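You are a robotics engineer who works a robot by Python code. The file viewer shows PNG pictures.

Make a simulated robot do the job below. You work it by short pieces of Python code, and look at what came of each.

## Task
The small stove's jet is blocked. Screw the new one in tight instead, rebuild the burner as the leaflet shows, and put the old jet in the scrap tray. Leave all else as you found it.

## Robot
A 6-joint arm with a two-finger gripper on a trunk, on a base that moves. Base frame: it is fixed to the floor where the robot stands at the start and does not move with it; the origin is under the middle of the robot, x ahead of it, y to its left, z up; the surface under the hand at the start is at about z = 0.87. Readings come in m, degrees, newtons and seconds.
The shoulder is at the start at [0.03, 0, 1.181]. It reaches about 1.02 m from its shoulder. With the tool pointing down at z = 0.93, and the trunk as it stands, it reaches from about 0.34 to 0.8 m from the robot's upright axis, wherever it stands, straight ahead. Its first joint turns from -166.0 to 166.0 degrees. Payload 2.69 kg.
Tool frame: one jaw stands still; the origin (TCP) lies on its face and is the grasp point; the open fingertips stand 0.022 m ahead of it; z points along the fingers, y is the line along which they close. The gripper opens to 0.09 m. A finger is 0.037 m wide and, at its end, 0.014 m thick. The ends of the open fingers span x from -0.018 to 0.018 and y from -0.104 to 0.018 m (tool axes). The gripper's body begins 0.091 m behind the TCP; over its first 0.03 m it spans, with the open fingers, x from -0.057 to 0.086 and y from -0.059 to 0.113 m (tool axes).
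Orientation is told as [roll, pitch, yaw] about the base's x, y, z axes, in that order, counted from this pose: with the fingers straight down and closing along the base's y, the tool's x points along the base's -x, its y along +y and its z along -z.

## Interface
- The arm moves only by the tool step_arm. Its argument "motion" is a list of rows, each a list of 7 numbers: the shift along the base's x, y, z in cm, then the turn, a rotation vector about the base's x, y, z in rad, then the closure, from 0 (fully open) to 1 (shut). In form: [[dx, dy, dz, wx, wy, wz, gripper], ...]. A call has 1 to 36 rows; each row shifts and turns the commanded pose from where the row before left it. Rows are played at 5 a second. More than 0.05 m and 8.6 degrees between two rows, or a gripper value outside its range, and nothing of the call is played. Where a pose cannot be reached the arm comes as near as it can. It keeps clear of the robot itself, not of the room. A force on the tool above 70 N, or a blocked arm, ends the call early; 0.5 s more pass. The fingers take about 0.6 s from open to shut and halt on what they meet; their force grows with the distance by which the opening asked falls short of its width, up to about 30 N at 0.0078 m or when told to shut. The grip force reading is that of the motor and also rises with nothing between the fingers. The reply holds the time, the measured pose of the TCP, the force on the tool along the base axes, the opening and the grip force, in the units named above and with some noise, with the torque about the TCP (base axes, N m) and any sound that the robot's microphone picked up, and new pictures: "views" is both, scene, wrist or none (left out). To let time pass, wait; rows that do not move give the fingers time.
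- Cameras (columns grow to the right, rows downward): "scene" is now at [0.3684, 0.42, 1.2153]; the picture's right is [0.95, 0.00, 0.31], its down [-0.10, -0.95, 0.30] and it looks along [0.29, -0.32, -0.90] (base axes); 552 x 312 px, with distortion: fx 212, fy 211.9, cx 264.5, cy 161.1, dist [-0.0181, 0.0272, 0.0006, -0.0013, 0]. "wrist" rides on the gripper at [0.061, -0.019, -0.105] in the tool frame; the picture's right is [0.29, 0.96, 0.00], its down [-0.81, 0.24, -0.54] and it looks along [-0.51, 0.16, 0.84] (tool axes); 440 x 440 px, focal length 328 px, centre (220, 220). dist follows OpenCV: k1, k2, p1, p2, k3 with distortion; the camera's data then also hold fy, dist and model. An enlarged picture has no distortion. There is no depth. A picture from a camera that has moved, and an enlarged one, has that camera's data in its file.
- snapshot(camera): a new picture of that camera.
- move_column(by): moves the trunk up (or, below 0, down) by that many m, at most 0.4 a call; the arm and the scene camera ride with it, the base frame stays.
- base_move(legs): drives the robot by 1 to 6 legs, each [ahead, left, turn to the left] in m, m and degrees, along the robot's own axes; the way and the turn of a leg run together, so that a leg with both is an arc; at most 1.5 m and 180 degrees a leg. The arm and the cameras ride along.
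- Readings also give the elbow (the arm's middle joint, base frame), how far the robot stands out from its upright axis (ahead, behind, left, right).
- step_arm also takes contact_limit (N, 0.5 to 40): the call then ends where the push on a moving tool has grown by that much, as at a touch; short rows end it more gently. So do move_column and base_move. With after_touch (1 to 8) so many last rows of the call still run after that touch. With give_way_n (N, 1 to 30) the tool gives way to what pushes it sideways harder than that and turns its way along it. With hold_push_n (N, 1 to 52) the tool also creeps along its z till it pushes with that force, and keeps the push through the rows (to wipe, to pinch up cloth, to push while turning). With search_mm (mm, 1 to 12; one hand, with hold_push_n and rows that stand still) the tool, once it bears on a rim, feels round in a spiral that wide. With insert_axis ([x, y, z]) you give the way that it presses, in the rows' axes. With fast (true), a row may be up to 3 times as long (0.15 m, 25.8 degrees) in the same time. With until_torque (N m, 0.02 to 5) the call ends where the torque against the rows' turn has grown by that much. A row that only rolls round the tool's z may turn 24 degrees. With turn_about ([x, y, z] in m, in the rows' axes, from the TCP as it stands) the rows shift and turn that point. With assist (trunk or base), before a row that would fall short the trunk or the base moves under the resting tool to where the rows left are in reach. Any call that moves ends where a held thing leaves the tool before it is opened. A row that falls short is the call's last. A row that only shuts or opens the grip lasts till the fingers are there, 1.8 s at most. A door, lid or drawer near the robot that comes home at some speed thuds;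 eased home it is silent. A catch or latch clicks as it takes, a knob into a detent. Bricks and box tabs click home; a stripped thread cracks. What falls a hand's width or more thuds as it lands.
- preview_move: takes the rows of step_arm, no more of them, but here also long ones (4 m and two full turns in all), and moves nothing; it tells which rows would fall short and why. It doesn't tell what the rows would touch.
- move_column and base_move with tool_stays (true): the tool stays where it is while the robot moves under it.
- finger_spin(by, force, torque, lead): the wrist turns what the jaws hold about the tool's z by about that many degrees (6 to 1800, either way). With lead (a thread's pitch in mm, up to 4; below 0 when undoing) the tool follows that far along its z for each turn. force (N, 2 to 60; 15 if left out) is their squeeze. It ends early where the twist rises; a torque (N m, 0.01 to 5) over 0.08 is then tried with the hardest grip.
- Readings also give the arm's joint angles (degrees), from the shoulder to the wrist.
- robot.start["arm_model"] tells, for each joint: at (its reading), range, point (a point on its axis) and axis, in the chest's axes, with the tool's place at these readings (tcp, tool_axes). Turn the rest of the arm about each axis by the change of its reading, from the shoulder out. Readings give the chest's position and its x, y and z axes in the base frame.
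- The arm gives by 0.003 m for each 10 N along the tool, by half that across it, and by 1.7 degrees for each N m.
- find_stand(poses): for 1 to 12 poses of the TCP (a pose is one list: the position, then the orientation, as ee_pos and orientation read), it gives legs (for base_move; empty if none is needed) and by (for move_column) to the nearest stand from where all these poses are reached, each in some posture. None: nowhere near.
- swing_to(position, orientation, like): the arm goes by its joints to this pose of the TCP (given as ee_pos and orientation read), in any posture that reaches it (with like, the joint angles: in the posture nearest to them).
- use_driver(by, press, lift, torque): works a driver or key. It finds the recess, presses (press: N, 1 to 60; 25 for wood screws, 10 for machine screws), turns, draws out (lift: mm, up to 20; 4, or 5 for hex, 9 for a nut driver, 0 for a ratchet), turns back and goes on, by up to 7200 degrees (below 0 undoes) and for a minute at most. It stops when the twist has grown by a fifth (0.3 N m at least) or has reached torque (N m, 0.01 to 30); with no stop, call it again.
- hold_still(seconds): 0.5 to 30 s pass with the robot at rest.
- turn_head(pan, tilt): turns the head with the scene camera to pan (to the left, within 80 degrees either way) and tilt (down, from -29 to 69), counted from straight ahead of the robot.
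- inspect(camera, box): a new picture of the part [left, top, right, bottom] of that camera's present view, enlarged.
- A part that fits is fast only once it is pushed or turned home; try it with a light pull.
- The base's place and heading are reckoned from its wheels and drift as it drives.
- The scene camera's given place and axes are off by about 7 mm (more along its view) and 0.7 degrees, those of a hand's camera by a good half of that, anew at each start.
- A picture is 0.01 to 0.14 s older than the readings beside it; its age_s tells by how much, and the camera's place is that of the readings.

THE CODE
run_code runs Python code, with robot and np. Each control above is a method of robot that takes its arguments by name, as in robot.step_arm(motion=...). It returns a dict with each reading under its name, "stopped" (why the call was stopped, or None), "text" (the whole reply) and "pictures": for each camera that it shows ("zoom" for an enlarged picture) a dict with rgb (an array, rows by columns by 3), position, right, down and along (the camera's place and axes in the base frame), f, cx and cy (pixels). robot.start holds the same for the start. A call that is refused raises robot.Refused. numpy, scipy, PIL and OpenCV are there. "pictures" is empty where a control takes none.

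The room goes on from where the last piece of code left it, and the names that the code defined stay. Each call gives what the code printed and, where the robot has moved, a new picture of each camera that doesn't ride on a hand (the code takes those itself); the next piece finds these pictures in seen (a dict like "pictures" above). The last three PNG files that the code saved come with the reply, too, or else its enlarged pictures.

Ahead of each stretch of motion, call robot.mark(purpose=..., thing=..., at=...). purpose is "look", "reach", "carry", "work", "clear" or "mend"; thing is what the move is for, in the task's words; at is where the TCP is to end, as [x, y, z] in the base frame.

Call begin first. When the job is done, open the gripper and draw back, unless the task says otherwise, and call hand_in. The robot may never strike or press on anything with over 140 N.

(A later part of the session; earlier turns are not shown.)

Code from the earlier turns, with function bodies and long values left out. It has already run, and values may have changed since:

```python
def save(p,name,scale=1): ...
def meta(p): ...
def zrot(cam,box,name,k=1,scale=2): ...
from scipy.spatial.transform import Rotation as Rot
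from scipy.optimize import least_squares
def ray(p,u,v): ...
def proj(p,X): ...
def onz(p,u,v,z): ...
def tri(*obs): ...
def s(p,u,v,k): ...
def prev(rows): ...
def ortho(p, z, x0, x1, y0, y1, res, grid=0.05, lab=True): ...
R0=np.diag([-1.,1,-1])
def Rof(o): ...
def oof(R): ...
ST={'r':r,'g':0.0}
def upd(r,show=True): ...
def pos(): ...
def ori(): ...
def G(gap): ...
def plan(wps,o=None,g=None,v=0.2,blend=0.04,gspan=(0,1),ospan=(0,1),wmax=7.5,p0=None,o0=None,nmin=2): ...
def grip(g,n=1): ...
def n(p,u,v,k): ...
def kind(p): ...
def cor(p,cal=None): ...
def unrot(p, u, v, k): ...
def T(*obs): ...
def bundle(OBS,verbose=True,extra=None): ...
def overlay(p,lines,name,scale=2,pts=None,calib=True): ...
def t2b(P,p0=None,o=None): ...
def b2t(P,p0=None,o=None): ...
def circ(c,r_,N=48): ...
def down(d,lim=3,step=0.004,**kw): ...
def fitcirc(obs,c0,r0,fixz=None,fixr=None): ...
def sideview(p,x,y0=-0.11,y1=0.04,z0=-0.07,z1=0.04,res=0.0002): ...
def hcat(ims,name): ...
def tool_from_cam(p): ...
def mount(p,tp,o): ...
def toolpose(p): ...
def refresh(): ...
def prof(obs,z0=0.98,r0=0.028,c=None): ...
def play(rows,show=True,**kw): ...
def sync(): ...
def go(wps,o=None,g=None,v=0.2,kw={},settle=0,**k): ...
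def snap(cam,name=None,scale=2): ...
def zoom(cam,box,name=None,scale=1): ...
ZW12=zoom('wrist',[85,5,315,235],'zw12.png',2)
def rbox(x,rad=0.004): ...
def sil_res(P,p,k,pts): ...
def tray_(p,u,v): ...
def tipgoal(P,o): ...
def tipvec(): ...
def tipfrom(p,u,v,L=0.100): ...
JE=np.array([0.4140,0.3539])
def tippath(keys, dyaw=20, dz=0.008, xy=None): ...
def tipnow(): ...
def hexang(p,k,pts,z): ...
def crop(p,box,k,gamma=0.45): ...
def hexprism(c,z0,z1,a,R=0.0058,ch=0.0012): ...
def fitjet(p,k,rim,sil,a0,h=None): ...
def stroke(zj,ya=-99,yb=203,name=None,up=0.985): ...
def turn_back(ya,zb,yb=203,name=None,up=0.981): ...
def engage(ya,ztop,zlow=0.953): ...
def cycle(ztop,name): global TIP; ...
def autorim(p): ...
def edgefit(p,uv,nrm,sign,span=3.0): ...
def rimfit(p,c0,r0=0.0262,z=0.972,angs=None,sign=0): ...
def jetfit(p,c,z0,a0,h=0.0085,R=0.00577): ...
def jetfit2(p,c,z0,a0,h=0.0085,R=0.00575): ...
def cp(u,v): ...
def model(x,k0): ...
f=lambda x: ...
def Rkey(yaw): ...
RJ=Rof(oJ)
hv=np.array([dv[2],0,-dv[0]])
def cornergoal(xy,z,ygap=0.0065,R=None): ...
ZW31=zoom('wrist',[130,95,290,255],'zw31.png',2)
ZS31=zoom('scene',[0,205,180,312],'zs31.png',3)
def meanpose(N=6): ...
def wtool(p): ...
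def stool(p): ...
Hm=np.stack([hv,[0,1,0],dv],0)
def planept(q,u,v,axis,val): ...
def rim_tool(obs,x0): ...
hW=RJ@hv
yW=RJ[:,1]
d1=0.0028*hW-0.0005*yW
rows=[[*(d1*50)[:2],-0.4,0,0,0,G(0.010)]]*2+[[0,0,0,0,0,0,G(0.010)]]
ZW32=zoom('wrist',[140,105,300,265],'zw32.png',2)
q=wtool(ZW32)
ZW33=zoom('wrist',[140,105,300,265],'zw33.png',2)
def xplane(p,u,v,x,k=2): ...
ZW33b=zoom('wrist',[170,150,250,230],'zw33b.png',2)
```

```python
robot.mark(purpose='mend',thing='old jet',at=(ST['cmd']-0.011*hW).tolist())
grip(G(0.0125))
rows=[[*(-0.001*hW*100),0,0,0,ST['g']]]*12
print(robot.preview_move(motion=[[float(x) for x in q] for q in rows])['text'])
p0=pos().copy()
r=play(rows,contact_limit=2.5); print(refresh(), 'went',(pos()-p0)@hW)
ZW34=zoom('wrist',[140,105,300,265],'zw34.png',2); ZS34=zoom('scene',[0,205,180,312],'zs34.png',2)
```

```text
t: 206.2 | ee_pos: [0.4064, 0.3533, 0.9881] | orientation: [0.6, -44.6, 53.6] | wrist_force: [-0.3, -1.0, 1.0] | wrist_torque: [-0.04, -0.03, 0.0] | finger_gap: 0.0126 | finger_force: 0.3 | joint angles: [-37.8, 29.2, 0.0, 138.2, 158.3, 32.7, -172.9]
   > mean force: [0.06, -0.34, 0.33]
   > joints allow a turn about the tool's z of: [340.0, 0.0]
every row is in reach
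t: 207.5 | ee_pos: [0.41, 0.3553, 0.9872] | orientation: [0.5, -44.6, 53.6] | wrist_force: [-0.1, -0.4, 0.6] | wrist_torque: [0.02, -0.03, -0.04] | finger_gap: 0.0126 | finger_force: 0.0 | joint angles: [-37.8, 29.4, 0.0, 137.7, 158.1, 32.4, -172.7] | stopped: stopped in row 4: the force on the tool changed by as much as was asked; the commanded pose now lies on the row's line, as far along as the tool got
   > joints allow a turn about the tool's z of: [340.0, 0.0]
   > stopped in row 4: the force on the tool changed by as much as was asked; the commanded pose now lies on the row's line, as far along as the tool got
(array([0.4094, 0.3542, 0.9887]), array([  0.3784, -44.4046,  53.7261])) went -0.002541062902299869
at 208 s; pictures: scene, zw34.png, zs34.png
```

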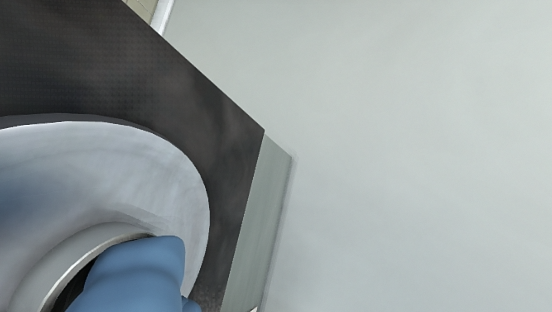

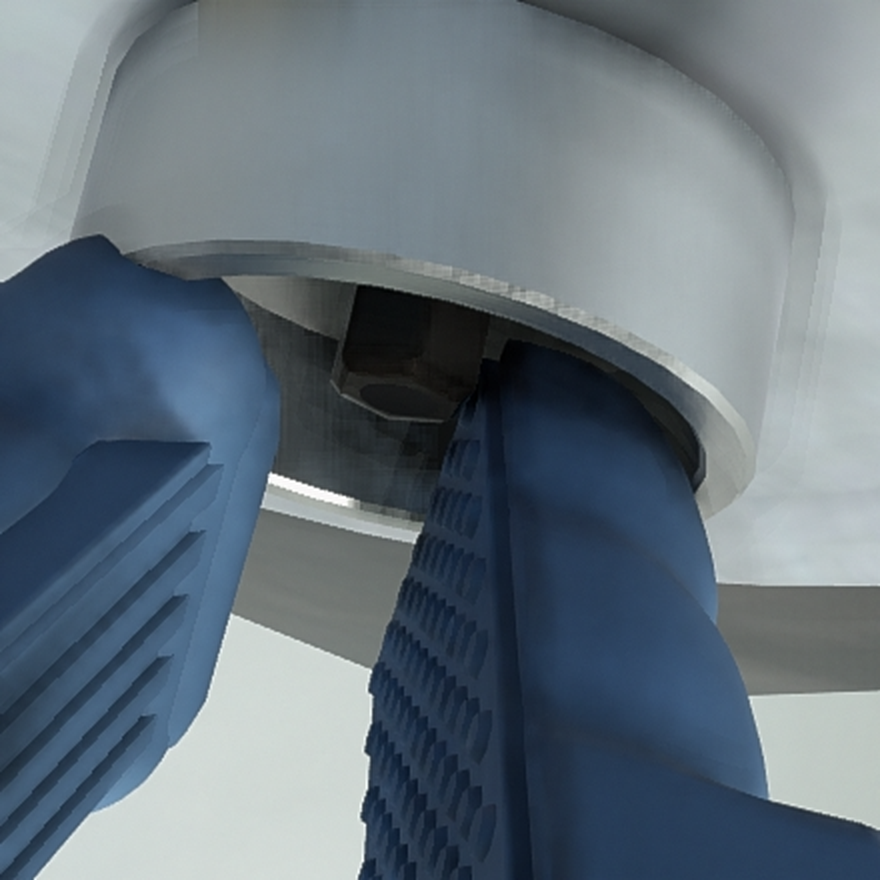

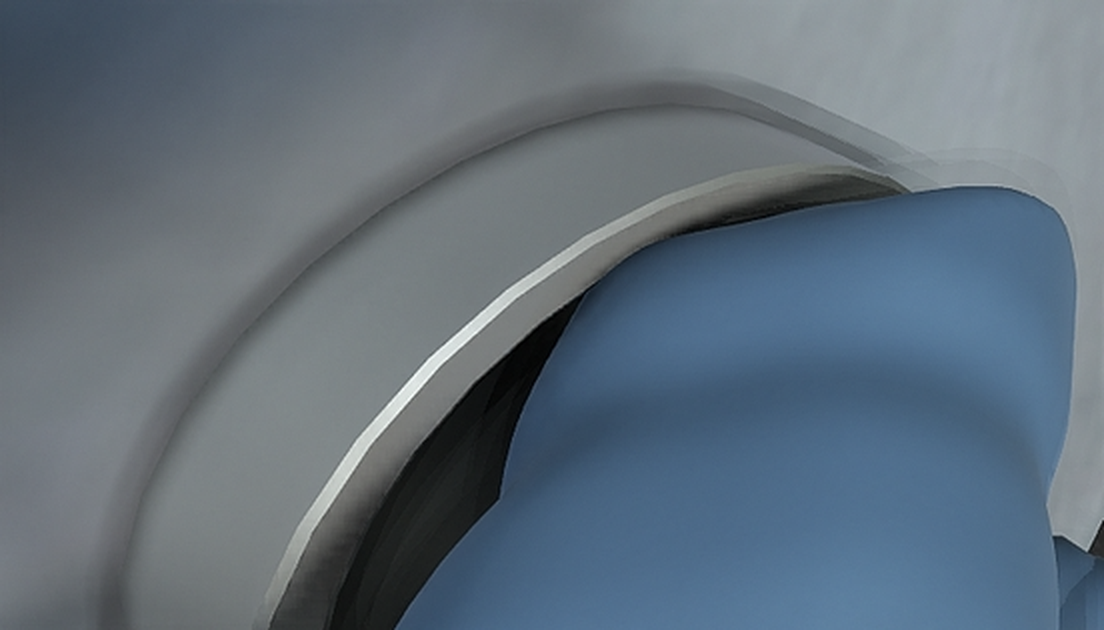

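```python
def rim_general(p,k,outer_top,base,jet=None):
    q=wtool(p); Rt=Rof(p['o']); dn=Rt.T@np.array([0,0,-1.]); e1=np.cross([0,1,0],dn); e1/=np.linalg.norm(e1); e2=np.cross(dn,e1); B=np.stack([e1,e2,dn])
    def pp(u,v,val):
        o_,d=ray(q,u/k,v/k); o_,d=B@o_,B@d; return o_+d*(val-o_[2])/d[2]
    def sil(x):
        c=np.vstack([np.array(circ([x[0],x[1],x[2]+dz],0.0262,72)) for dz in (0.0006,0.018)])@B
        from scipy.spatial import ConvexHull
        eq=ConvexHull(proj(q,c)*k).equations; return [(eq[:,:2]@np.array(t,float)+eq[:,2]).max()*0.085 for t in base]
    def f(x):
        out=[np.linalg.norm(pp(u,v,x[2])[:2]-x[:2])*1000-r_ for u,v,r_ in outer_top]+sil(x)
        return out
    s_=least_squares(f,[0,-0.006,0.015],x_scale=1e-3); return s_.x,np.round(s_.fun,1),B
x34,e,B34=rim_general(ZW34,2,[(300,281,22.4),(420,296,22.4),(540,335,22.4),(640,388,22.4),(705,462,22.4),(275,486,22.4),(350,508,22.4),(420,523,22.4)],[(100,140),(790,240),(770,400),(85,200)]); print(x34*1000,e,B34)
x32,e,B32=rim_general(ZW32,2,[(280,286,22.4),(400,301,22.4),(520,340,22.4),(620,390,22.4),(686,462,22.4),(310,502,22.4),(420,523,22.4)],[(85,150),(768,250),(748,400),(62,230)]); print(x32*1000,e)
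for nm,x,B in(('34',x34,B34),('32',x32,B32)):
    print(nm)
    for a in range(90,200,10):
        P=(x+0.0222*np.array([np.cos(np.radians(a)),np.sin(np.radians(a)),0]))@B; print('  far',a,np.round(P*1000,1))
    for a in range(-90,91,15):
        P=(x+0.0222*np.array([np.cos(np.radians(a)),np.sin(np.radians(a)),0]))@B; print('  near',a,np.round(P*1000,1))
```

```text
[-0.5664 -4.5637 15.0246] [-0.   0.4 -0.  -0.2  0.2  0.4 -0.  -0.1 -0.  -0.3  0.1 -0.2] [[ 0.7144  0.     -0.6997]
 [ 0.0033  1.      0.0034]
 [ 0.6997 -0.0047  0.7144]]
[-2.2946 -5.5817 15.222 ] [-0.1  0.3 -0.1  0.   0.4  0.6 -0.5 -0.1 -0.4  0.1 -0.1]
34
  far 90 [10.2 17.6 11.2]
  far 100 [ 7.4 17.2 13.9]
  far 110 [ 4.7 16.2 16.5]
  far 120 [ 2.2 14.6 18.9]
  far 130 [-0.  12.4 21.2]
  far 140 [-2.   9.6 23.1]
  far 150 [-3.6  6.5 24.6]
  far 160 [-4.8  3.  25.7]
  far 170 [-5.5 -0.8 26.4]
  far 180 [-5.8 -4.6 26.6]
  far 190 [-5.5 -8.5 26.4]
  near -90 [ 10.  -26.8  11. ]
  near -75 [ 14.1 -26.1   7. ]
  near -60 [ 18.  -23.9   3.3]
  near -45 [ 21.3 -20.3   0.1]
  near -30 [ 23.8 -15.7  -2.4]
  near -15 [ 25.4 -10.4  -3.9]
  near 0 [26.  -4.6 -4.4]
  near 15 [25.4  1.1 -3.9]
  near 30 [23.9  6.5 -2.3]
  near 45 [21.4 11.1  0.2]
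  near 60 [18.1 14.6  3.4]
  near 75 [14.3 16.8  7.2]
  near 90 [10.2 17.6 11.2]
32
  far 90 [ 9.1 16.5 12.5]
  far 100 [ 6.4 16.2 15.2]
  far 110 [ 3.7 15.2 17.8]
  far 120 [ 1.2 13.6 20.3]
  far 130 [-1.  11.3 22.5]
  far 140 [-3.   8.6 24.4]
  far 150 [-4.6  5.4 26. ]
  far 160 [-5.8  1.9 27.1]
  far 170 [-6.5 -1.8 27.8]
  far 180 [-6.7 -5.7 28. ]
  far 190 [-6.5 -9.5 27.8]
  near -90 [  9.  -27.9  12.3]
  near -75 [ 13.  -27.1   8.3]
  near -60 [ 16.9 -24.9   4.5]
  near -45 [ 20.1 -21.4   1.3]
  near -30 [ 22.7 -16.8  -1.1]
  near -15 [ 24.3 -11.4  -2.7]
  near 0 [24.8 -5.7 -3.2]
  near 15 [24.3  0.1 -2.6]
  near 30 [22.8  5.4 -1.1]
  near 45 [20.3 10.   1.4]
  near 60 [17.  13.6  4.7]
  near 75 [13.2 15.8  8.5]
  near 90 [ 9.1 16.5 12.5]
at 208 s; pictures: none, as the robot has not moved
```

```python
import time
# all in mm; world z up, jet top at z=0, jet axis at the origin
def jet_pts(ch=1.0,H=8.0,R=5.77):
    A=np.arange(7)*np.pi/3; V=np.c_[np.cos(A),np.sin(A)]; P=[]
    for k in range(6):
        for t in np.linspace(0,1,8,endpoint=False):
            u=V[k]*(1-t)+V[k+1]*t
            for z in np.linspace(-ch,-H,12): P.append([*(u*R),z])
            for s_ in (0.5,1.0): P.append([*(u*(R-ch*s_)),-ch+ch*s_])
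            P.append([*(u*R*0.4),0])
    return np.array(P)
JP=jet_pts()
def sd_box(P,lo,hi):
    c=(np.array(lo)+hi)/2; e=(np.array(hi)-lo)/2; q=np.abs(P-c)-e
    return np.linalg.norm(np.maximum(q,0),axis=-1)+np.minimum(q.max(-1),0)
def sd_tip(P,g,M):
    zc=M['z0']+0.25*(g-10); r_=M['r']; rad=np.hypot(P[...,1]+g+r_,P[...,2]-zc)
    if M['cap']: return np.hypot(np.maximum(np.abs(P[...,0])-(M['hw']-r_),0),rad)-r_
    a,b=rad-r_,np.abs(P[...,0])-M['hw']; return np.hypot(np.maximum(a,0),np.maximum(b,0))+np.minimum(np.maximum(a,b),0)
FLO,FHI=[-18,0,-90],[18,14,20]
ang=np.linspace(0,2*np.pi,120,endpoint=False)
RIM=np.vstack([np.c_[r_*np.cos(ang),r_*np.sin(ang),np.zeros(120)] for r_ in (22.2,26)])
FC=np.array([[x,y,20] for x in(-18,18) for y in(0,14)],float)
BODY=np.array([[x,y,z] for x in(-57,86) for y in(-59,113) for z in(-91,-121)],float)
def evalpose(v,M,env,det=False):
    # v: pitch, roll, hex turn (deg), jet-top centre in the tool frame (x,z)
    R=(Rot.from_euler('z',v[2],degrees=True)*Rot.from_euler('x',v[1],degrees=True)*Rot.from_euler('y',-v[0],degrees=True)).as_matrix()@R0
    Q=JP@R+[v[3],0,v[4]]
    y=-12.
    for i in range(4): y+=sd_box(Q+[0,y,0],FLO,FHI).min()
    Q=Q+[0,y,0]; df=sd_box(Q,FLO,FHI); o_=np.array([v[3],y,v[4]])
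    g=20.
    for i in range(14):
        dm=sd_tip(Q,g,M); m=dm.min(); g-=m
        if abs(m)<0.01 or g<0: break
    if g<0 or abs(m)>0.1 or abs(df.min())>0.1: return (200+min(sd_tip(Q,0,M).min(),50),None) if det else 200+min(sd_tip(Q,0,M).min(),50)
    E=np.eye(3)*0.15
    nf=np.array([sd_box(Q+e,FLO,FHI).min()-sd_box(Q-e,FLO,FHI).min() for e in E]); nf/=np.linalg.norm(nf)+1e-9
    nm=np.array([sd_tip(Q+e,g,M).min()-sd_tip(Q-e,g,M).min() for e in E]); nm/=np.linalg.norm(nm)+1e-9
    Pf=Q[df<df.min()+0.15]; Pm=Q[dm<dm.min()+0.05]
    L=Pf[:,None]-Pm[None]; L/=np.linalg.norm(L,axis=-1,keepdims=True)+1e-9
    a=np.degrees(np.arccos(np.clip(np.minimum(L@nm,-(L@nf)),-1,1))).min()
    W=lambda P:(P-o_)@R.T
    pen=0
    zc=M['z0']+0.25*(g-10); tipc=np.array([[sx*(M['hw']-(M['r'] if M['cap'] else 0)),-g-M['r'],zc] for sx in(-1,1)])
    low=W(tipc)[:,2].min()-M['r']*(1 if M['cap'] else np.sqrt(1-R[2,0]**2))
    pen+=max(0,env['floor']+0.3-W(FC)[:,2].min())+max(0,env['floor']+0.3-low)
    if env.get('rim') is not None:
        Rm=(RIM+[0,0,env['rim']])@R+o_
        pen+=max(0,-sd_box(Rm,FLO,FHI).min())+max(0,-sd_tip(Rm,g+1.5,M).min())+max(0,-sd_tip(Rm,g,M).min())
        Cw=W(FC); rr=np.hypot(Cw[:,0],Cw[:,1]); pen+=np.maximum(0,np.minimum(np.minimum(rr-22.2,26.2-rr+3),env['rim']-Cw[:,2])).max()
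    pen+=0.2*max(0,env['table']+4-W(BODY)[:,2].min())
    c=a+25*pen
    return (c,dict(a=round(a,1),g=round(g,1),pen=round(pen,2),o=np.round(o_,1),pm=np.round(W(Pm).mean(0),1),pf=np.round(W(Pf).mean(0),1))) if det else c
from scipy.optimize import differential_evolution as DE
MODELS={'cyl18':dict(z0=0,r=7,hw=18,cap=False),'cyl15':dict(z0=0,r=7,hw=15,cap=False),'caps':dict(z0=0,r=7,hw=18,cap=True)}
ENVS={'cup':dict(floor=-12.8,rim=1.5,table=-19),'block':dict(floor=-7.6,table=-22)}
def solve(M,env,seed=0,it=35,b=None):
    s_=DE(evalpose,b or [(-80,0),(-60,70),(0,60),(-25,5),(-5,22)],args=(M,env),popsize=10,maxiter=it,seed=seed,polish=False,tol=0)
    return np.round(s_.x,1),evalpose(s_.x,M,env,True)
t0=time.time(); print(solve(MODELS['cyl15'],ENVS['cup'])); print(time.time()-t0)
print(solve(MODELS['cyl15'],ENVS['block'])); print(time.time()-t0)
```

```text
(array([-45.3,  24.3,  55.5, -13.4,   7.9]), (np.float64(27.78170379500919), {'a': np.float64(27.3), 'g': np.float64(5.9), 'pen': np.float64(0.02), 'o': array([-13.4,  -4.3,   7.9]), 'pm': array([ 5.8,  0. , -1. ]), 'pf': array([-3.2,  4.4, -1. ])}))
7.103021860122681
(array([-68. ,  14.4,  21.4, -14.9,   4.2]), (np.float64(16.69232564406228), {'a': np.float64(16.7), 'g': np.float64(10.3), 'pen': 0.0, 'o': array([-14.9,  -5.3,   4.2]), 'pm': array([ 2.9, -5. , -1. ]), 'pf': array([-2.9,  5. , -1. ])}))
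13.182261228561401
at 208 s; pictures: none, as the robot has not moved
```

```python
for mn in ('cyl18','caps'):
    for en in ('cup','block'):
        print(mn,en,solve(MODELS[mn],ENVS[en],seed=1,it=45))
print('cyl15 cup',solve(MODELS['cyl15'],ENVS['cup'],seed=2,it=60))
```

```text
cyl18 cup (array([-52.6,  26.8,  51.7, -15.6,   7.2]), (np.float64(19.970172561356527), {'a': np.float64(20.0), 'g': np.float64(6.9), 'pen': np.float64(0.0), 'o': array([-15.6,  -4. ,   7.2]), 'pm': array([ 5.8,  0. , -1.6]), 'pf': array([-3.7,  2.9, -0.6])}))
cyl18 block (array([-73.8,  -0. ,  59.9, -16.1,   1.8]), (np.float64(0.19899391137271213), {'a': np.float64(0.2), 'g': np.float64(10.0), 'pen': 0.0, 'o': array([-16.1,  -5. ,   1.8]), 'pm': array([ 5.4, -0.6, -1. ]), 'pf': array([-4.7,  1.9, -1.5])}))
caps cup (array([-48.1,  34.5,  59.9, -13.1,   7.5]), (np.float64(28.393619689111983), {'a': np.float64(28.4), 'g': np.float64(5.3), 'pen': np.float64(0.0), 'o': array([-13.1,  -3.6,   7.5]), 'pm': array([ 5.8, -0. , -1. ]), 'pf': array([-4. ,  2.5, -0.7])}))
caps block (array([-62.9,  23.9,  31.4, -16.1,   2.2]), (np.float64(18.638082065258857), {'a': np.float64(18.6), 'g': np.float64(8.6), 'pen': 0.0, 'o': array([-16.1,  -4.4,   2.2]), 'pm': array([ 2.9, -5. , -1. ]), 'pf': array([-2.7,  4.1, -0.3])}))
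cyl15 cup (array([-50.6,  30.4,  60. , -14.1,   7.3]), (np.float64(25.41032551437666), {'a': np.float64(25.3), 'g': np.float64(6.7), 'pen': np.float64(0.01), 'o': array([-14.1,  -3.8,   7.3]), 'pm': array([ 5.8, -0. , -1.3]), 'pf': array([-4.2,  2.2, -0.7])}))
at 208 s; pictures: none, as the robot has not moved
```

```python
BODY=np.array([[x,y,z] for x,y in((86,-40),(86,5),(57,-59),(-57,-59),(57,113),(-57,113)) for z in(-91,-121)],float)
def joint(v,env): return np.mean([evalpose(v,MODELS[m],env) for m in MODELS])
s_=DE(joint,[(35,65),(15,45),(-20,30),(8,20),(3,12)],args=(ENVS['cup'],),popsize=8,maxiter=35,seed=0,polish=False,tol=0)
VC=s_.x; print(np.round(VC,1)); 
for m in MODELS: print(m,evalpose(VC,MODELS[m],ENVS['cup'],True))
def Rpinch(th,ph,psi): return (Rot.from_euler('z',psi,degrees=True)*Rot.from_euler('x',ph,degrees=True)*Rot.from_euler('y',-th,degrees=True)).as_matrix()@R0
RP=Rpinch(VC[0],VC[1],54+VC[2]); OJ=evalpose(VC,MODELS['cyl15'],ENVS['cup'],True)[1]['o']/1000
JT=np.r_[0.4142,0.3535,0.9705]
print('jet top by reading now',t2b((x34+[0,0,0.0015])@B34))
tgt=JT-RP@OJ; print(tgt,oof(RP))
c0=ST['cmd']
rows=plan([c0+[0,0,0.02],tgt+[0,0,0.022],tgt+[0,0,0.014]],o=oof(RP),g=G(0.011),ospan=(0.35,0.9),v=0.04,blend=0.008,p0=c0,o0=oof(ST['cmdR']),wmax=4)
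print(len(rows),robot.preview_move(motion=[[float(x) for x in q] for q in rows]+[[0,0,-0.5,0,0,0,0.9]]*3)['text'])
```

```text
[51.  31.5  0.4 13.2  7.6]
cyl18 (np.float64(26.387879238721105), {'a': np.float64(26.4), 'g': np.float64(6.3), 'pen': np.float64(0.0), 'o': array([13.2, -3.8,  7.6]), 'pm': array([-2.9, -5. , -1.3]), 'pf': array([ 0. ,  4.8, -0.8])})
cyl15 (np.float64(26.387879238721105), {'a': np.float64(26.4), 'g': np.float64(6.3), 'pen': np.float64(0.0), 'o': array([13.2, -3.8,  7.6]), 'pm': array([-2.9, -5. , -1.3]), 'pf': array([ 0. ,  4.8, -0.8])})
caps (np.float64(29.95170881938488), {'a': np.float64(29.9), 'g': np.float64(5.1), 'pen': np.float64(0.0), 'o': array([13.2, -3.8,  7.6]), 'pm': array([-2.9, -5. , -1. ]), 'pf': array([ 0. ,  4.8, -0.8])})
jet top by reading now [0.4134 0.352  0.9721]
[0.4194 0.3528 0.9853] [ 44.1879 -41.4921  21.5842]
18 every row is in reach
at 208 s; pictures: scene
```

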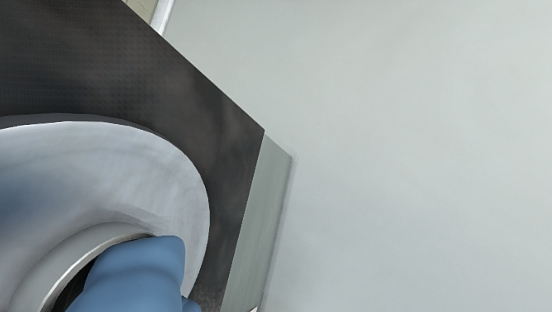

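```python
robot.mark(purpose='mend',thing='old jet',at=tgt.tolist())
play(rows+[[0,0,0,0,0,0,rows[-1][6]]]); print(ST['cmd'],refresh(),oof(RP))
W35=snap('wrist','w35.png'); ZW35=zoom('wrist',[110,90,290,270],'zw35.png',2); ZS35=zoom('scene',[0,205,180,312],'zs35.png',2)
```

```text
t: 212.2 | ee_pos: [0.4186, 0.3527, 0.9996] | orientation: [44.2, -41.6, 21.2] | wrist_force: [0.1, -0.2, 0.2] | wrist_torque: [0.02, 0.03, -0.01] | finger_gap: 0.0111 | finger_force: 0.1 | joint angles: [-24.7, 35.2, 0.0, 134.1, 121.6, 51.6, -131.2]
   > joints allow a turn about the tool's z of: [300.0, -40.0]
[0.4194 0.3528 0.9993] (array([0.4183, 0.3546, 1.0005]), array([ 44.1336, -41.6614,  21.2924])) [ 44.1879 -41.4921  21.5842]
at 212 s; pictures: scene, w35.png, zw35.png, zs35.png
```

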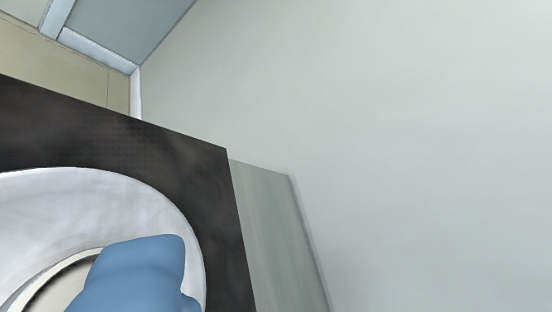

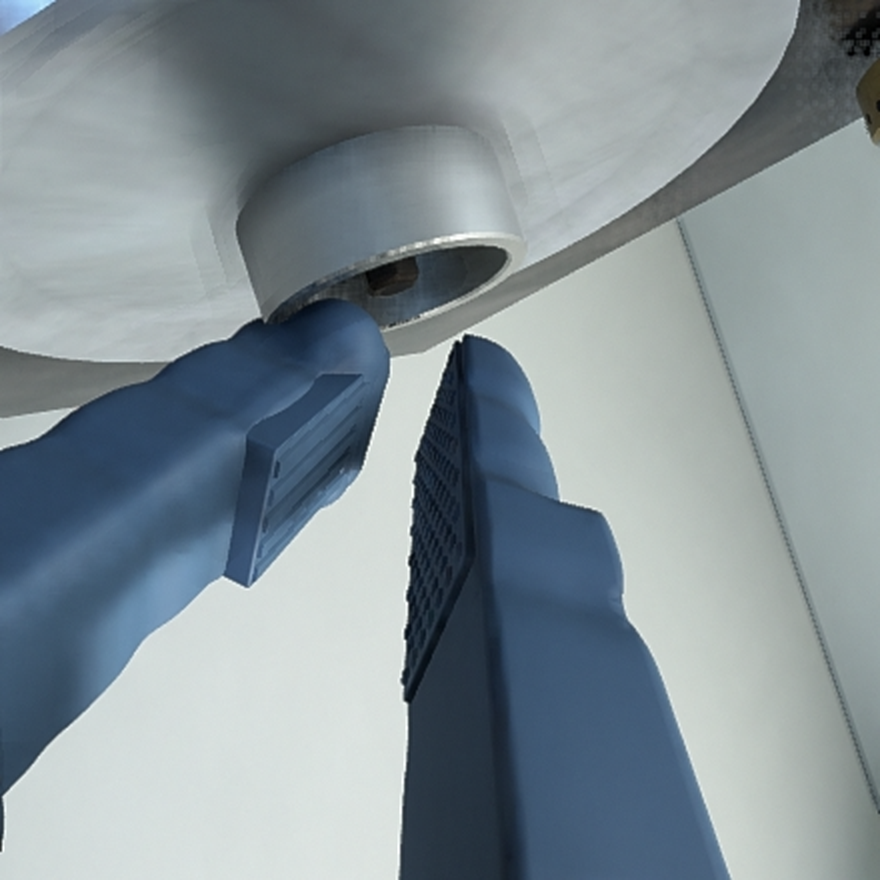

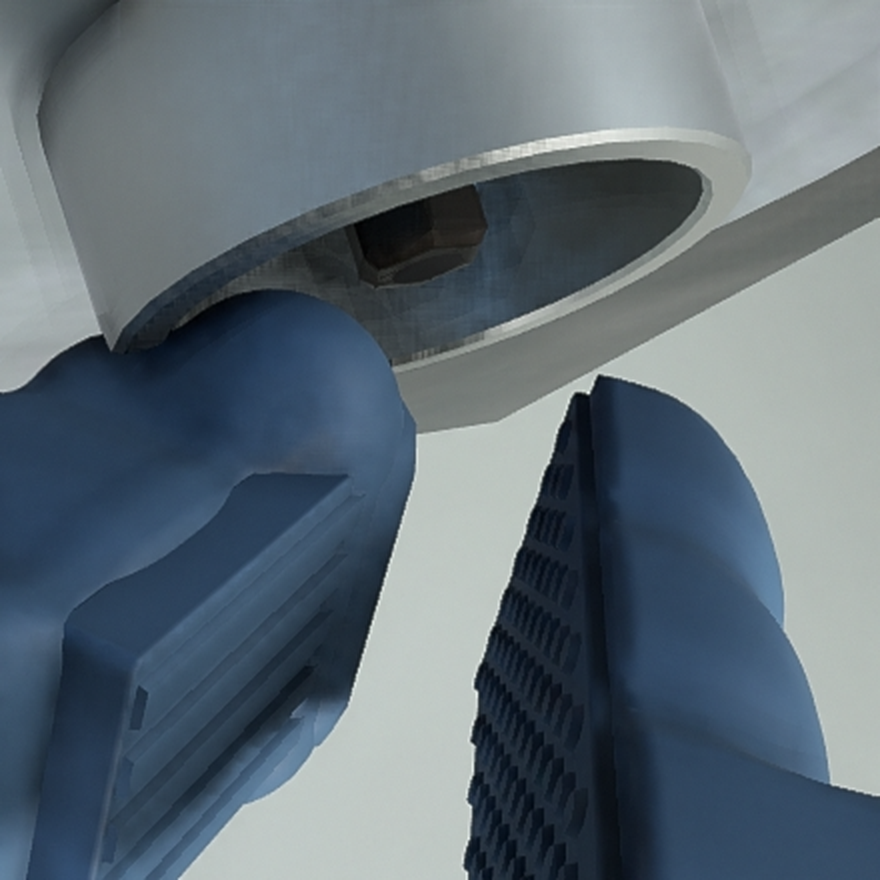

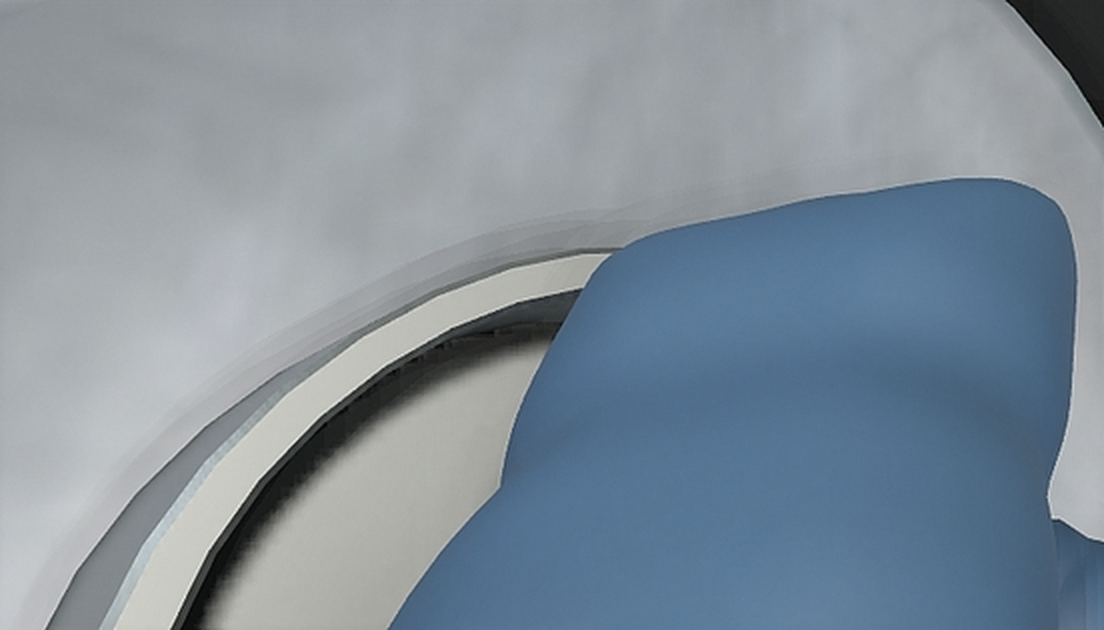

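```python
def rim_fit(p,k,inner,sil_pts,x0=None):
    q=wtool(p); Rt=Rof(p['o']); B=np.diag([1,1,1.])@Rt   # tool -> world axes, origin at the TCP
    from scipy.spatial import ConvexHull
    def f(x):
        out=[]
        for u,v in inner:
            o_,d=ray(q,u/k,v/k); o_,d=B@o_,B@d; P=o_+d*(x[2]-o_[2])/d[2]
            uv=proj(q,np.array(circ(x,0.0223,240))@B)*k; out.append(np.linalg.norm(uv-[u,v],axis=1).min())
        c=np.vstack([np.array(circ([x[0],x[1],x[2]-dz],0.0262,72)) for dz in (0.0006,0.018)])@B
        eq=ConvexHull(proj(q,c)*k).equations
        return out+[(eq[:,:2]@np.array(t,float)+eq[:,2]).max() for t in sil_pts]
    x0=np.r_[0.4142,0.3535,0.972]-p['tcp']
    s_=least_squares(f,x0,x_scale=1e-3,diff_step=1e-2); return s_.x,np.round(s_.fun,1)
x,e=rim_fit(ZW35,2,[(600,160),(680,165),(701,192),(660,245),(560,303),(450,346),(480,182),(350,223)],[(39,125),(75,250),(108,335),(725,85),(750,170),(715,232),(600,297),(450,358)]); print(x*1000,e,'rim world',ZW35['tcp']+x)
o_,d=ray(wtool(ZW35),422/2,266/2); Rt=Rof(ZW35['o']); o_,d=Rt@o_,Rt@d
tt=(x[:2]-o_[:2])@d[:2]/(d[:2]@d[:2]); print('jet top',(o_+d*tt)*1000,'want',RP@OJ*1000)
```

```text
[ -3.3373  -1.9785 -28.1813] [ 2.4  2.6  5.1  5.8  5.2  3.4  1.3  3.1  1.9 -1.  -7.3 -1.  -1.5  7.
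  2.8  5.3] rim world [0.415  0.3526 0.9724]
jet top [ -2.7243  -2.2535 -30.2042] want [ -5.1514   0.7285 -14.8112]
at 212 s; pictures: none, as the robot has not moved
```

```python
def rim_both(pw,ps,inner_s,sil_w,inner_w=()):
    from scipy.spatial import ConvexHull
    qw=wtool(pw); qs=stool(ps); B=Rof(pw['o'])
    def f(x):
        out=[]
        for u,v in inner_s:
            o_,d=ray(qs,u/2,v/2); o_,d=B@o_,B@d; P=o_+d*(x[2]-o_[2])/d[2]; out.append((np.linalg.norm(P[:2]-x[:2])-0.0225)*1000)
        c=np.vstack([np.array(circ([x[0],x[1],x[2]-dz],r_,72)) for dz,r_ in ((0,0.0256),(0.0006,0.0262),(0.018,0.0262))])@B
        eq=ConvexHull(proj(qw,c)*2).equations
        return out+[(eq[:,:2]@np.array(t,float)+eq[:,2]).max()*0.1 for t in sil_w]
    s_=least_squares(f,np.r_[0.4142,0.3535,0.972]-pw['tcp'],x_scale=1e-3); return s_.x,np.round(s_.fun,1)
x,e=rim_both(ZW35,ZS35,[(580,289),(450,327),(330,410),(230,520),(175,625)],[(39,125),(75,250),(108,335),(725,85),(750,170),(715,232),(600,297),(450,358)]); print(x*1000,e)
print(b2t(ZS35['position'],ZS35['tcp'],ZS35['o']),np.array(ZS35['along'])@Rof(ZS35['o']),np.array(ZS34['along'])@Rof(ZS34['o']),np.array(ZS31['along'])@Rof(ZS31['o']))
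```

```text
[ -3.4399  -1.7905 -28.3044] [-0.   0.3  0.1  0.2  0.1  0.4  0.2 -0.5 -0.3 -0.3  0.4 -0.1  0.1]
[-0.031   0.0812 -0.0676] [-0.2918 -0.3196  0.9016] [-0.2925 -0.3195  0.9013] [-0.2904 -0.3202  0.9018]
at 212 s; pictures: none, as the robot has not moved
```

```python
want=RP@OJ; dlt=(x+[0,0,-0.0015])-want+0.0004*np.array([-0.81,0.58,0]); print(dlt*1000)
play([[dlt[0]*50,dlt[1]*50,-0.2,0,0,0,G(0.008)]]*2+[[0,0,0,0,0,0,G(0.008)]])
r=down(-dlt[2]-0.004+0.001,lim=2.5,step=0.002); print(refresh())
ZW36=zoom('wrist',[110,90,290,270],'zw36.png',2); ZS36=zoom('scene',[0,205,180,312],'zs36.png',2)
```

```text
[  1.3875  -2.2871 -14.9932]
t: 212.9 | ee_pos: [0.4193, 0.3525, 0.9973] | orientation: [44.3, -41.6, 21.2] | wrist_force: [-0.8, 2.4, 3.6] | wrist_torque: [0.04, 0.01, -0.03] | finger_gap: 0.0078 | finger_force: 0.1 | joint angles: [-24.3, 35.8, 0.0, 133.8, 121.2, 51.8, -131.4]
   > joints allow a turn about the tool's z of: [300.0, -40.0]
t: 213.9 | ee_pos: [0.4198, 0.3525, 0.9977] | orientation: [44.2, -41.6, 21.2] | wrist_force: [0.2, 0.6, 1.9] | wrist_torque: [0.03, -0.02, -0.01] | finger_gap: 0.0078 | finger_force: 0.1 | joint angles: [-24.2, 35.7, 0.0, 133.8, 121.1, 51.7, -131.3] | stopped: stopped in row 3: the force on the tool changed by as much as was asked; the commanded pose now lies on the row's line, as far along as the tool got
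   > joints allow a turn about the tool's z of: [300.0, -40.0]
   > stopped in row 3: the force on the tool changed by as much as was asked; the commanded pose now lies on the row's line, as far along as the tool got
(array([0.4193, 0.3508, 0.9971]), array([ 44.071 , -41.5601,  21.3927]))
at 214 s; pictures: scene, zw36.png, zs36.png
```

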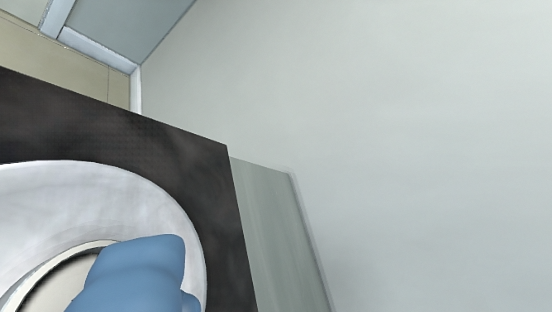

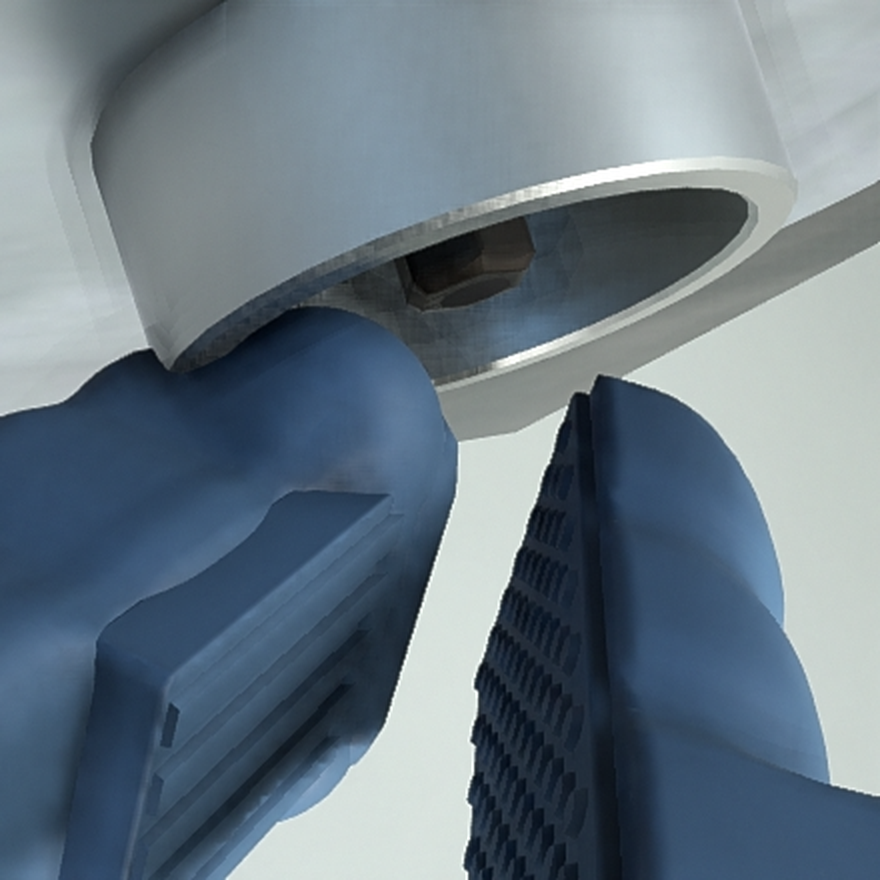

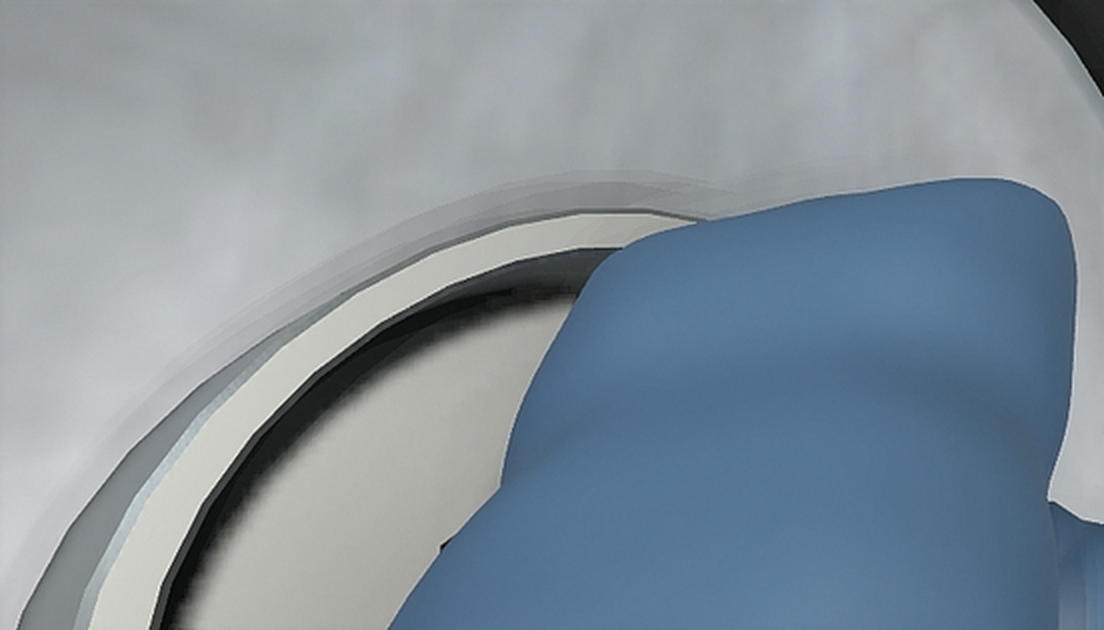

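```python
x36,e=rim_both(ZW36,ZS36,[(610,248),(520,260),(410,310),(260,435),(170,580)],[(92,150),(125,280),(165,362),(772,110),(797,195),(760,252),(600,342),(470,386)]); print(x36*1000,e)
Rt=Rof(ZW36['o'])
for a in range(-130,10,10):
    print(a,[np.round((x36+r_*np.array([np.cos(np.radians(a)),np.sin(np.radians(a)),0]))@Rt*1000,1) for r_ in (0.0222,0.026)])
hcat([sideview(p,xx,y0=-0.06,y1=0.03,z0=-0.05,z1=0.035,res=0.00015) for p,xx in ((dict(ZW36),0.0185),(dict(ZW36),0.015))],'a.png')
```

```text
[ -5.6858   0.3175 -25.3047] [-0.1  0.1 -0.1 -0.1 -0.   0.5  0.3 -1.1 -0.1 -0.1  0.1  0.2  0.1]
-130 [array([35.2, -7.7, -3.9]), array([37.7, -7.5, -6.8])]
-120 [array([ 33.6, -11. ,  -5.1]), array([ 35.9, -11.4,  -8.2])]
-110 [array([ 31.6, -14.3,  -5.8]), array([ 33.5, -15.2,  -9. ])]
-100 [array([ 29.3, -17.4,  -5.9]), array([ 30.8, -18.8,  -9.1])]
-90 [array([ 26.7, -20.2,  -5.5]), array([ 27.8, -22.1,  -8.6])]
-80 [array([ 23.9, -22.7,  -4.4]), array([ 24.5, -25. ,  -7.4])]
-70 [array([ 21.1, -24.8,  -2.9]), array([ 21.1, -27.5,  -5.6])]
-60 [array([ 18.2, -26.4,  -0.9]), array([ 17.8, -29.3,  -3.2])]
-50 [array([ 15.4, -27.5,   1.5]), array([ 14.5, -30.6,  -0.4])]
-40 [array([ 12.7, -28. ,   4.3]), array([ 11.3, -31.2,   2.8])]
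-30 [array([ 10.3, -27.9,   7.3]), array([  8.5, -31.2,   6.4])]
-20 [array([  8.2, -27.3,  10.5]), array([  6.1, -30.4,  10.1])]
-10 [array([  6.5, -26.1,  13.8]), array([  4.1, -29. ,  13.9])]
0 [array([  5.2, -24.4,  17. ]), array([  2.5, -27.1,  17.7])]
at 214 s; pictures: a.png
```

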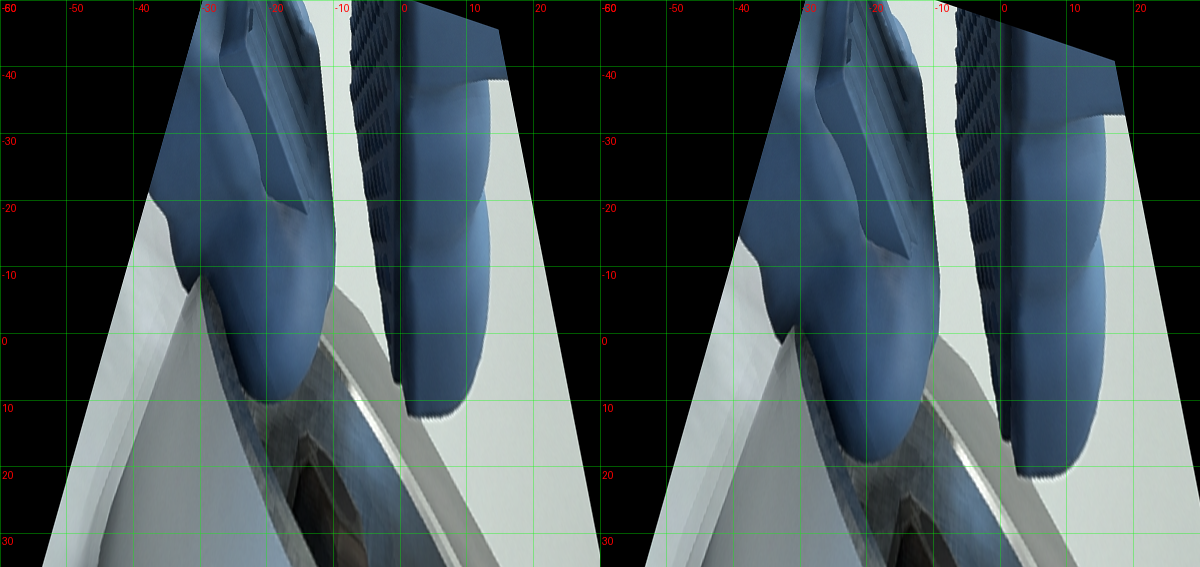

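```python
def sd_body(P,g,M):
    al=np.radians(18-0.55*(g-6)); ax=np.array([0,np.sin(al),np.cos(al)]); nn=np.array([0,np.cos(al),-np.sin(al)])
    Pq=P-np.array([0,-g-18.6,M['zb']+0.25*(g-8)]); L=np.stack([Pq[...,0],Pq@nn,Pq@ax],-1)
    return sd_box(L,[-18,0,-80],[18,14,0])
def body_corners(g,M):
    al=np.radians(18-0.55*(g-6)); ax=np.array([0,np.sin(al),np.cos(al)]); nn=np.array([0,np.cos(al),-np.sin(al)])
    return np.array([np.array([x,-g-18.6,M['zb']+0.25*(g-8)])+nn*t-ax*s_ for x in(-18,18) for t in(0,14) for s_ in (0,70)])
_ev0=evalpose
def evalpose2(v,M,env,det=False):
    c,D=_ev0(v,M,env,True)
    if D is None: return (c,None) if det else c
    R=(Rot.from_euler('z',v[2],degrees=True)*Rot.from_euler('x',v[1],degrees=True)*Rot.from_euler('y',-v[0],degrees=True)).as_matrix()@R0
    o_=D['o']; g=D['g']; pen=0
    for gg in (g,g+1.0):
        Cw=(body_corners(gg,M)-o_)@R.T; p_=max(0,env['floor']+0.3-Cw[[0,2,4,6],2].min())
        if env.get('rim') is not None:
            p_+=max(0,-sd_body((RIM+[0,0,env['rim']])@R+o_,gg,M).min()); rr=np.hypot(Cw[:,0],Cw[:,1]); p_+=np.maximum(0,np.minimum(np.minimum(rr-22.2,29.2-rr),env['rim']-Cw[:,2])).max()
        pen=max(pen,p_)
    pen+=max(0,-sd_body(JP@R+o_,g,M).min())
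    D['pen2']=round(pen,2); c+=25*pen
    return (c,D) if det else c
def solve2(M,env,seed=0,it=45,b=None):
    s_=DE(evalpose2,b or [(-85,0),(-40,70),(0,60),(-25,5),(-5,22)],args=(M,env),popsize=10,maxiter=it,seed=seed,polish=False,tol=0)
    return np.round(s_.x,1),evalpose2(s_.x,M,env,True)
M2={'r7':dict(z0=0,r=7,hw=18,cap=False,zb=2),'r7s':dict(z0=0,r=7,hw=15,cap=False,zb=2),'r5':dict(z0=-1,r=5,hw=18,cap=False,zb=2)}
for mn in M2:
    for en in ('cup','block'): print(mn,en,solve2(M2[mn],ENVS[en]))
```

```text
r7 cup (array([-73.1,   0.2,  27.9, -16.4,   8.8]), (np.float64(42.38244727772947), {'a': np.float64(31.4), 'g': np.float64(4.3), 'pen': np.float64(0.44), 'o': array([-16.4,  -5.8,   8.8]), 'pm': array([ 4.9, -0.3, -0.3]), 'pf': array([-2.9,  5. , -1.3]), 'pen2': 0}))
r7 block (array([-74.5,   0.1,  60. , -16.7,  -0.2]), (np.float64(0.14459181076598596), {'a': np.float64(0.1), 'g': np.float64(10.0), 'pen': 0.0, 'o': array([-16.7,  -5. ,  -0.2]), 'pm': array([ 4.3, -2.5, -1. ]), 'pf': array([-5. ,  1.4, -1.3]), 'pen2': 0}))
r7s cup (array([-66.3,  -4.2,  58. , -14.4,   5.6]), (np.float64(90.19818937559243), {'a': np.float64(30.5), 'g': np.float64(5.9), 'pen': np.float64(2.15), 'o': array([-14.4,  -5.3,   5.6]), 'pm': array([ 3.9, -1.5, -0. ]), 'pf': array([-4.3,  2.6, -3.4]), 'pen2': np.float64(0.23)}))
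r7s block (array([-64.1,  16.4,   5.6, -14.7,   7.1]), (np.float64(28.062091807014877), {'a': np.float64(28.1), 'g': np.float64(6.8), 'pen': 0.0, 'o': array([-14.7,  -4.8,   7.1]), 'pm': array([ 2.6, -4.6, -0.5]), 'pf': array([-2.2,  5. , -1. ]), 'pen2': 0}))
r5 cup (array([-60.2,  -1.4,  23.3, -13.9,   6.5]), (np.float64(91.39212753214771), {'a': np.float64(37.0), 'g': np.float64(5.0), 'pen': np.float64(2.18), 'o': array([-13.9,  -5.8,   6.5]), 'pm': array([ 5.8,  0. , -1. ]), 'pf': array([-2.9,  5. , -2.9]), 'pen2': 0}))
r5 block (array([-74.9,  -0.4,   0.1, -16.6,  -0.6]), (np.float64(0.5176617642303205), {'a': np.float64(0.5), 'g': np.float64(10.0), 'pen': 0.0, 'o': array([-16.6,  -5. ,  -0.6]), 'pm': array([ 0.7, -5. , -1. ]), 'pf': array([-1. ,  5. , -1.3]), 'pen2': 0}))
at 214 s; pictures: none, as the robot has not moved
```

```python
RIM0=RIM.copy()
def evalpose3(v,M,env,det=False):
    # v[5:7]: the cup's centre seen from the jet, in the hand's heading frame
    global RIM
    e0=dict(env,rim=None); c,D=evalpose2(v[:5],M,e0,True)
    if D is None: return (c,None) if det else c
    R=(Rot.from_euler('z',v[2],degrees=True)*Rot.from_euler('x',v[1],degrees=True)*Rot.from_euler('y',-v[0],degrees=True)).as_matrix()@R0
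    cc=Rot.from_euler('z',v[2],degrees=True).apply([v[5],v[6],0]); o_=D['o']; g=D['g']
    Rm=(RIM0+cc+[0,0,env['rim']])@R+o_
    pen=max(0,-sd_box(Rm,FLO,FHI).min())+max(max(0,-sd_tip(Rm,gg,M).min(),-sd_body(Rm,gg,M).min()) for gg in (g,g+1.5))
    Cw=(np.vstack([FC,body_corners(g,M),body_corners(g+1.5,M)])-o_)@R.T-cc; rr=np.hypot(Cw[:,0],Cw[:,1]); pen+=np.maximum(0,np.minimum(np.minimum(rr-22.2,29.2-rr),env['rim']-Cw[:,2])).max()
    rr=np.hypot(v[5],v[6]); pen+=max(0,rr-env.get('rmax',14))+max(0,env.get('rmin',0)-rr)
    D['pen3']=round(pen,2); c+=25*pen
    return (c,D) if det else c
def solve3(M,env,seed=0,it=60):
    s_=DE(evalpose3,[(-85,-30),(-30,40),(0,60),(-22,-8),(-3,12),(-14,14),(-14,14)],args=(M,env),popsize=8,maxiter=it,seed=seed,polish=False,tol=0)
    return np.round(s_.x,1),evalpose3(s_.x,M,env,True)
for mn in M2: print(mn,'standing',solve3(M2[mn],dict(floor=-15.5,rim=-1.2,table=-22,rmin=7)))
```

```text
r7 standing (array([-55.1,  -9. ,  26. , -17. ,   1.2,  -8.4,   5.9]), (np.float64(5.210517258865349), {'a': np.float64(5.1), 'g': np.float64(10.6), 'pen': 0.0, 'o': array([-17. ,  -6. ,   1.2]), 'pm': array([ 2.2, -4.3, -0.3]), 'pf': array([-2.9,  5. , -2. ]), 'pen2': 0, 'pen3': np.float64(0.0)}))
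r7s standing (array([-61.1,  -7.9,  49.7, -12.8,   4.2,  -3.2,   6.9]), (np.float64(15.99468687634447), {'a': np.float64(16.0), 'g': np.float64(9.6), 'pen': 0.0, 'o': array([-12.8,  -6.1,   4.2]), 'pm': array([ 4.6, -1.5, -0.7]), 'pf': array([-3.1,  4.7, -5.5]), 'pen2': 0, 'pen3': np.float64(0.0)}))
r5 standing (array([-68. ,  -4.8,  58.6, -15.3,   1.1,  -6.6,   3.1]), (np.float64(2.088514262702095), {'a': np.float64(2.1), 'g': np.float64(10.1), 'pen': 0.0, 'o': array([-15.3,  -5.3,   1.1]), 'pm': array([ 5.6, -0.3, -1. ]), 'pf': array([-4.4,  2.4, -2.7]), 'pen2': 0, 'pen3': np.float64(0.0)}))
at 214 s; pictures: none, as the robot has not moved
```

```python
def both(v,M,det=False):
    c,D=evalpose3(np.r_[v[:5],0,0],M,dict(floor=-7.6,rim=-v[5],table=-22),True)
    if D is None: return (c,None) if det else c
    c=c-D['a']+max(D['a'],12)+4*v[5]
    return (c,D) if det else c
for mn in M2:
    s_=DE(both,[(-85,-45),(-20,25),(0,60),(-20,-10),(-3,12),(-1.5,9)],args=(M2[mn],),popsize=8,maxiter=55,seed=0,polish=False,tol=0)
    print(mn,np.round(s_.x,1),both(s_.x,M2[mn],True))
for mn in M2:
    for sd in (1,2): print(mn,solve2(M2[mn],ENVS['cup'],seed=sd,it=50,b=[(-82,-50),(-15,15),(0,60),(-20,-10),(2,12)]))
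```

```text
r7 [-72.8   7.1  17.4 -17.5   3.9   3.7] (np.float64(27.69812562174077), {'a': np.float64(13.0), 'g': np.float64(9.1), 'pen': 0.0, 'o': array([-17.5,  -4.6,   3.9]), 'pm': array([ 2.4, -4.8, -0.8]), 'pf': array([-2.7,  4.1, -0.2]), 'pen2': 0, 'pen3': np.float64(0.0)})
r7s [-72.3   5.7  22.6 -15.2   3.3   5.9] (np.float64(37.452861038009175), {'a': np.float64(13.8), 'g': np.float64(9.8), 'pen': 0.0, 'o': array([-15.2,  -5.6,   3.3]), 'pm': array([ 2.4, -4.1,  0. ]), 'pf': array([-2.9,  5. , -1.6]), 'pen2': 0, 'pen3': np.float64(0.0)})
r5 [-73.    6.9  47.9 -15.8   4.1   4.6] (np.float64(30.971949522164422), {'a': np.float64(12.5), 'g': np.float64(9.4), 'pen': np.float64(0.0), 'o': array([-15.8,  -5.3,   4.1]), 'pm': array([ 5.8, -0. , -1.3]), 'pf': array([-3.1,  4.7, -1. ]), 'pen2': 0, 'pen3': np.float64(0.0)})
r7 (array([-72.7,   0.6,   1.8, -16.1,   8.5]), (np.float64(31.770667020493377), {'a': np.float64(30.0), 'g': np.float64(3.0), 'pen': np.float64(0.07), 'o': array([-16.1,  -5.1,   8.5]), 'pm': array([ 4.4, -1.4, -0.5]), 'pf': array([-1.2,  5. , -1.6]), 'pen2': 0}))
r7 (array([-63.6,   8.6,  33. , -16.5,   8.8]), (np.float64(41.61307401272078), {'a': np.float64(41.6), 'g': np.float64(2.9), 'pen': np.float64(0.0), 'o': array([-16.5,  -5.2,   8.8]), 'pm': array([ 4.8, -0. , -0. ]), 'pf': array([-2.9,  4.5, -0.8]), 'pen2': 0}))
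r7s (array([-62.1,  -0.8,  22.4, -12.8,   8.8]), (np.float64(58.62331255801547), {'a': np.float64(35.7), 'g': np.float64(3.0), 'pen': np.float64(0.92), 'o': array([-12.8,  -5.8,   8.8]), 'pm': array([ 4.8, -0. , -0. ]), 'pf': array([-2.9,  5. , -3.5]), 'pen2': 0}))
r7s (array([-60.7,   1.3,  15.7, -13. ,   8.5]), (np.float64(61.443325789997886), {'a': np.float64(40.1), 'g': np.float64(2.5), 'pen': np.float64(0.84), 'o': array([-13. ,  -5.6,   8.5]), 'pm': array([ 4.5, -0.5, -0. ]), 'pf': array([-2.9,  5. , -3.5]), 'pen2': np.float64(0.01)}))
r5 (array([-69.6,  -0.6,   0.5, -15. ,   6.6]), (np.float64(58.75803235498802), {'a': np.float64(31.6), 'g': np.float64(2.5), 'pen': np.float64(1.03), 'o': array([-15. ,  -5.1,   6.6]), 'pm': array([ 5.8, -0. , -1. ]), 'pf': array([-0.5,  5. , -2.2]), 'pen2': np.float64(0.06)}))
r5 (array([-69.6,  -0.2,   0.7, -15. ,   6.7]), (np.float64(57.81590199701569), {'a': np.float64(32.6), 'g': np.float64(2.2), 'pen': np.float64(0.95), 'o': array([-15. ,  -5. ,   6.7]), 'pm': array([ 5.8,  0. , -1. ]), 'pf': array([-0.4,  5. , -2.1]), 'pen2': np.float64(0.06)}))
at 214 s; pictures: none, as the robot has not moved
```

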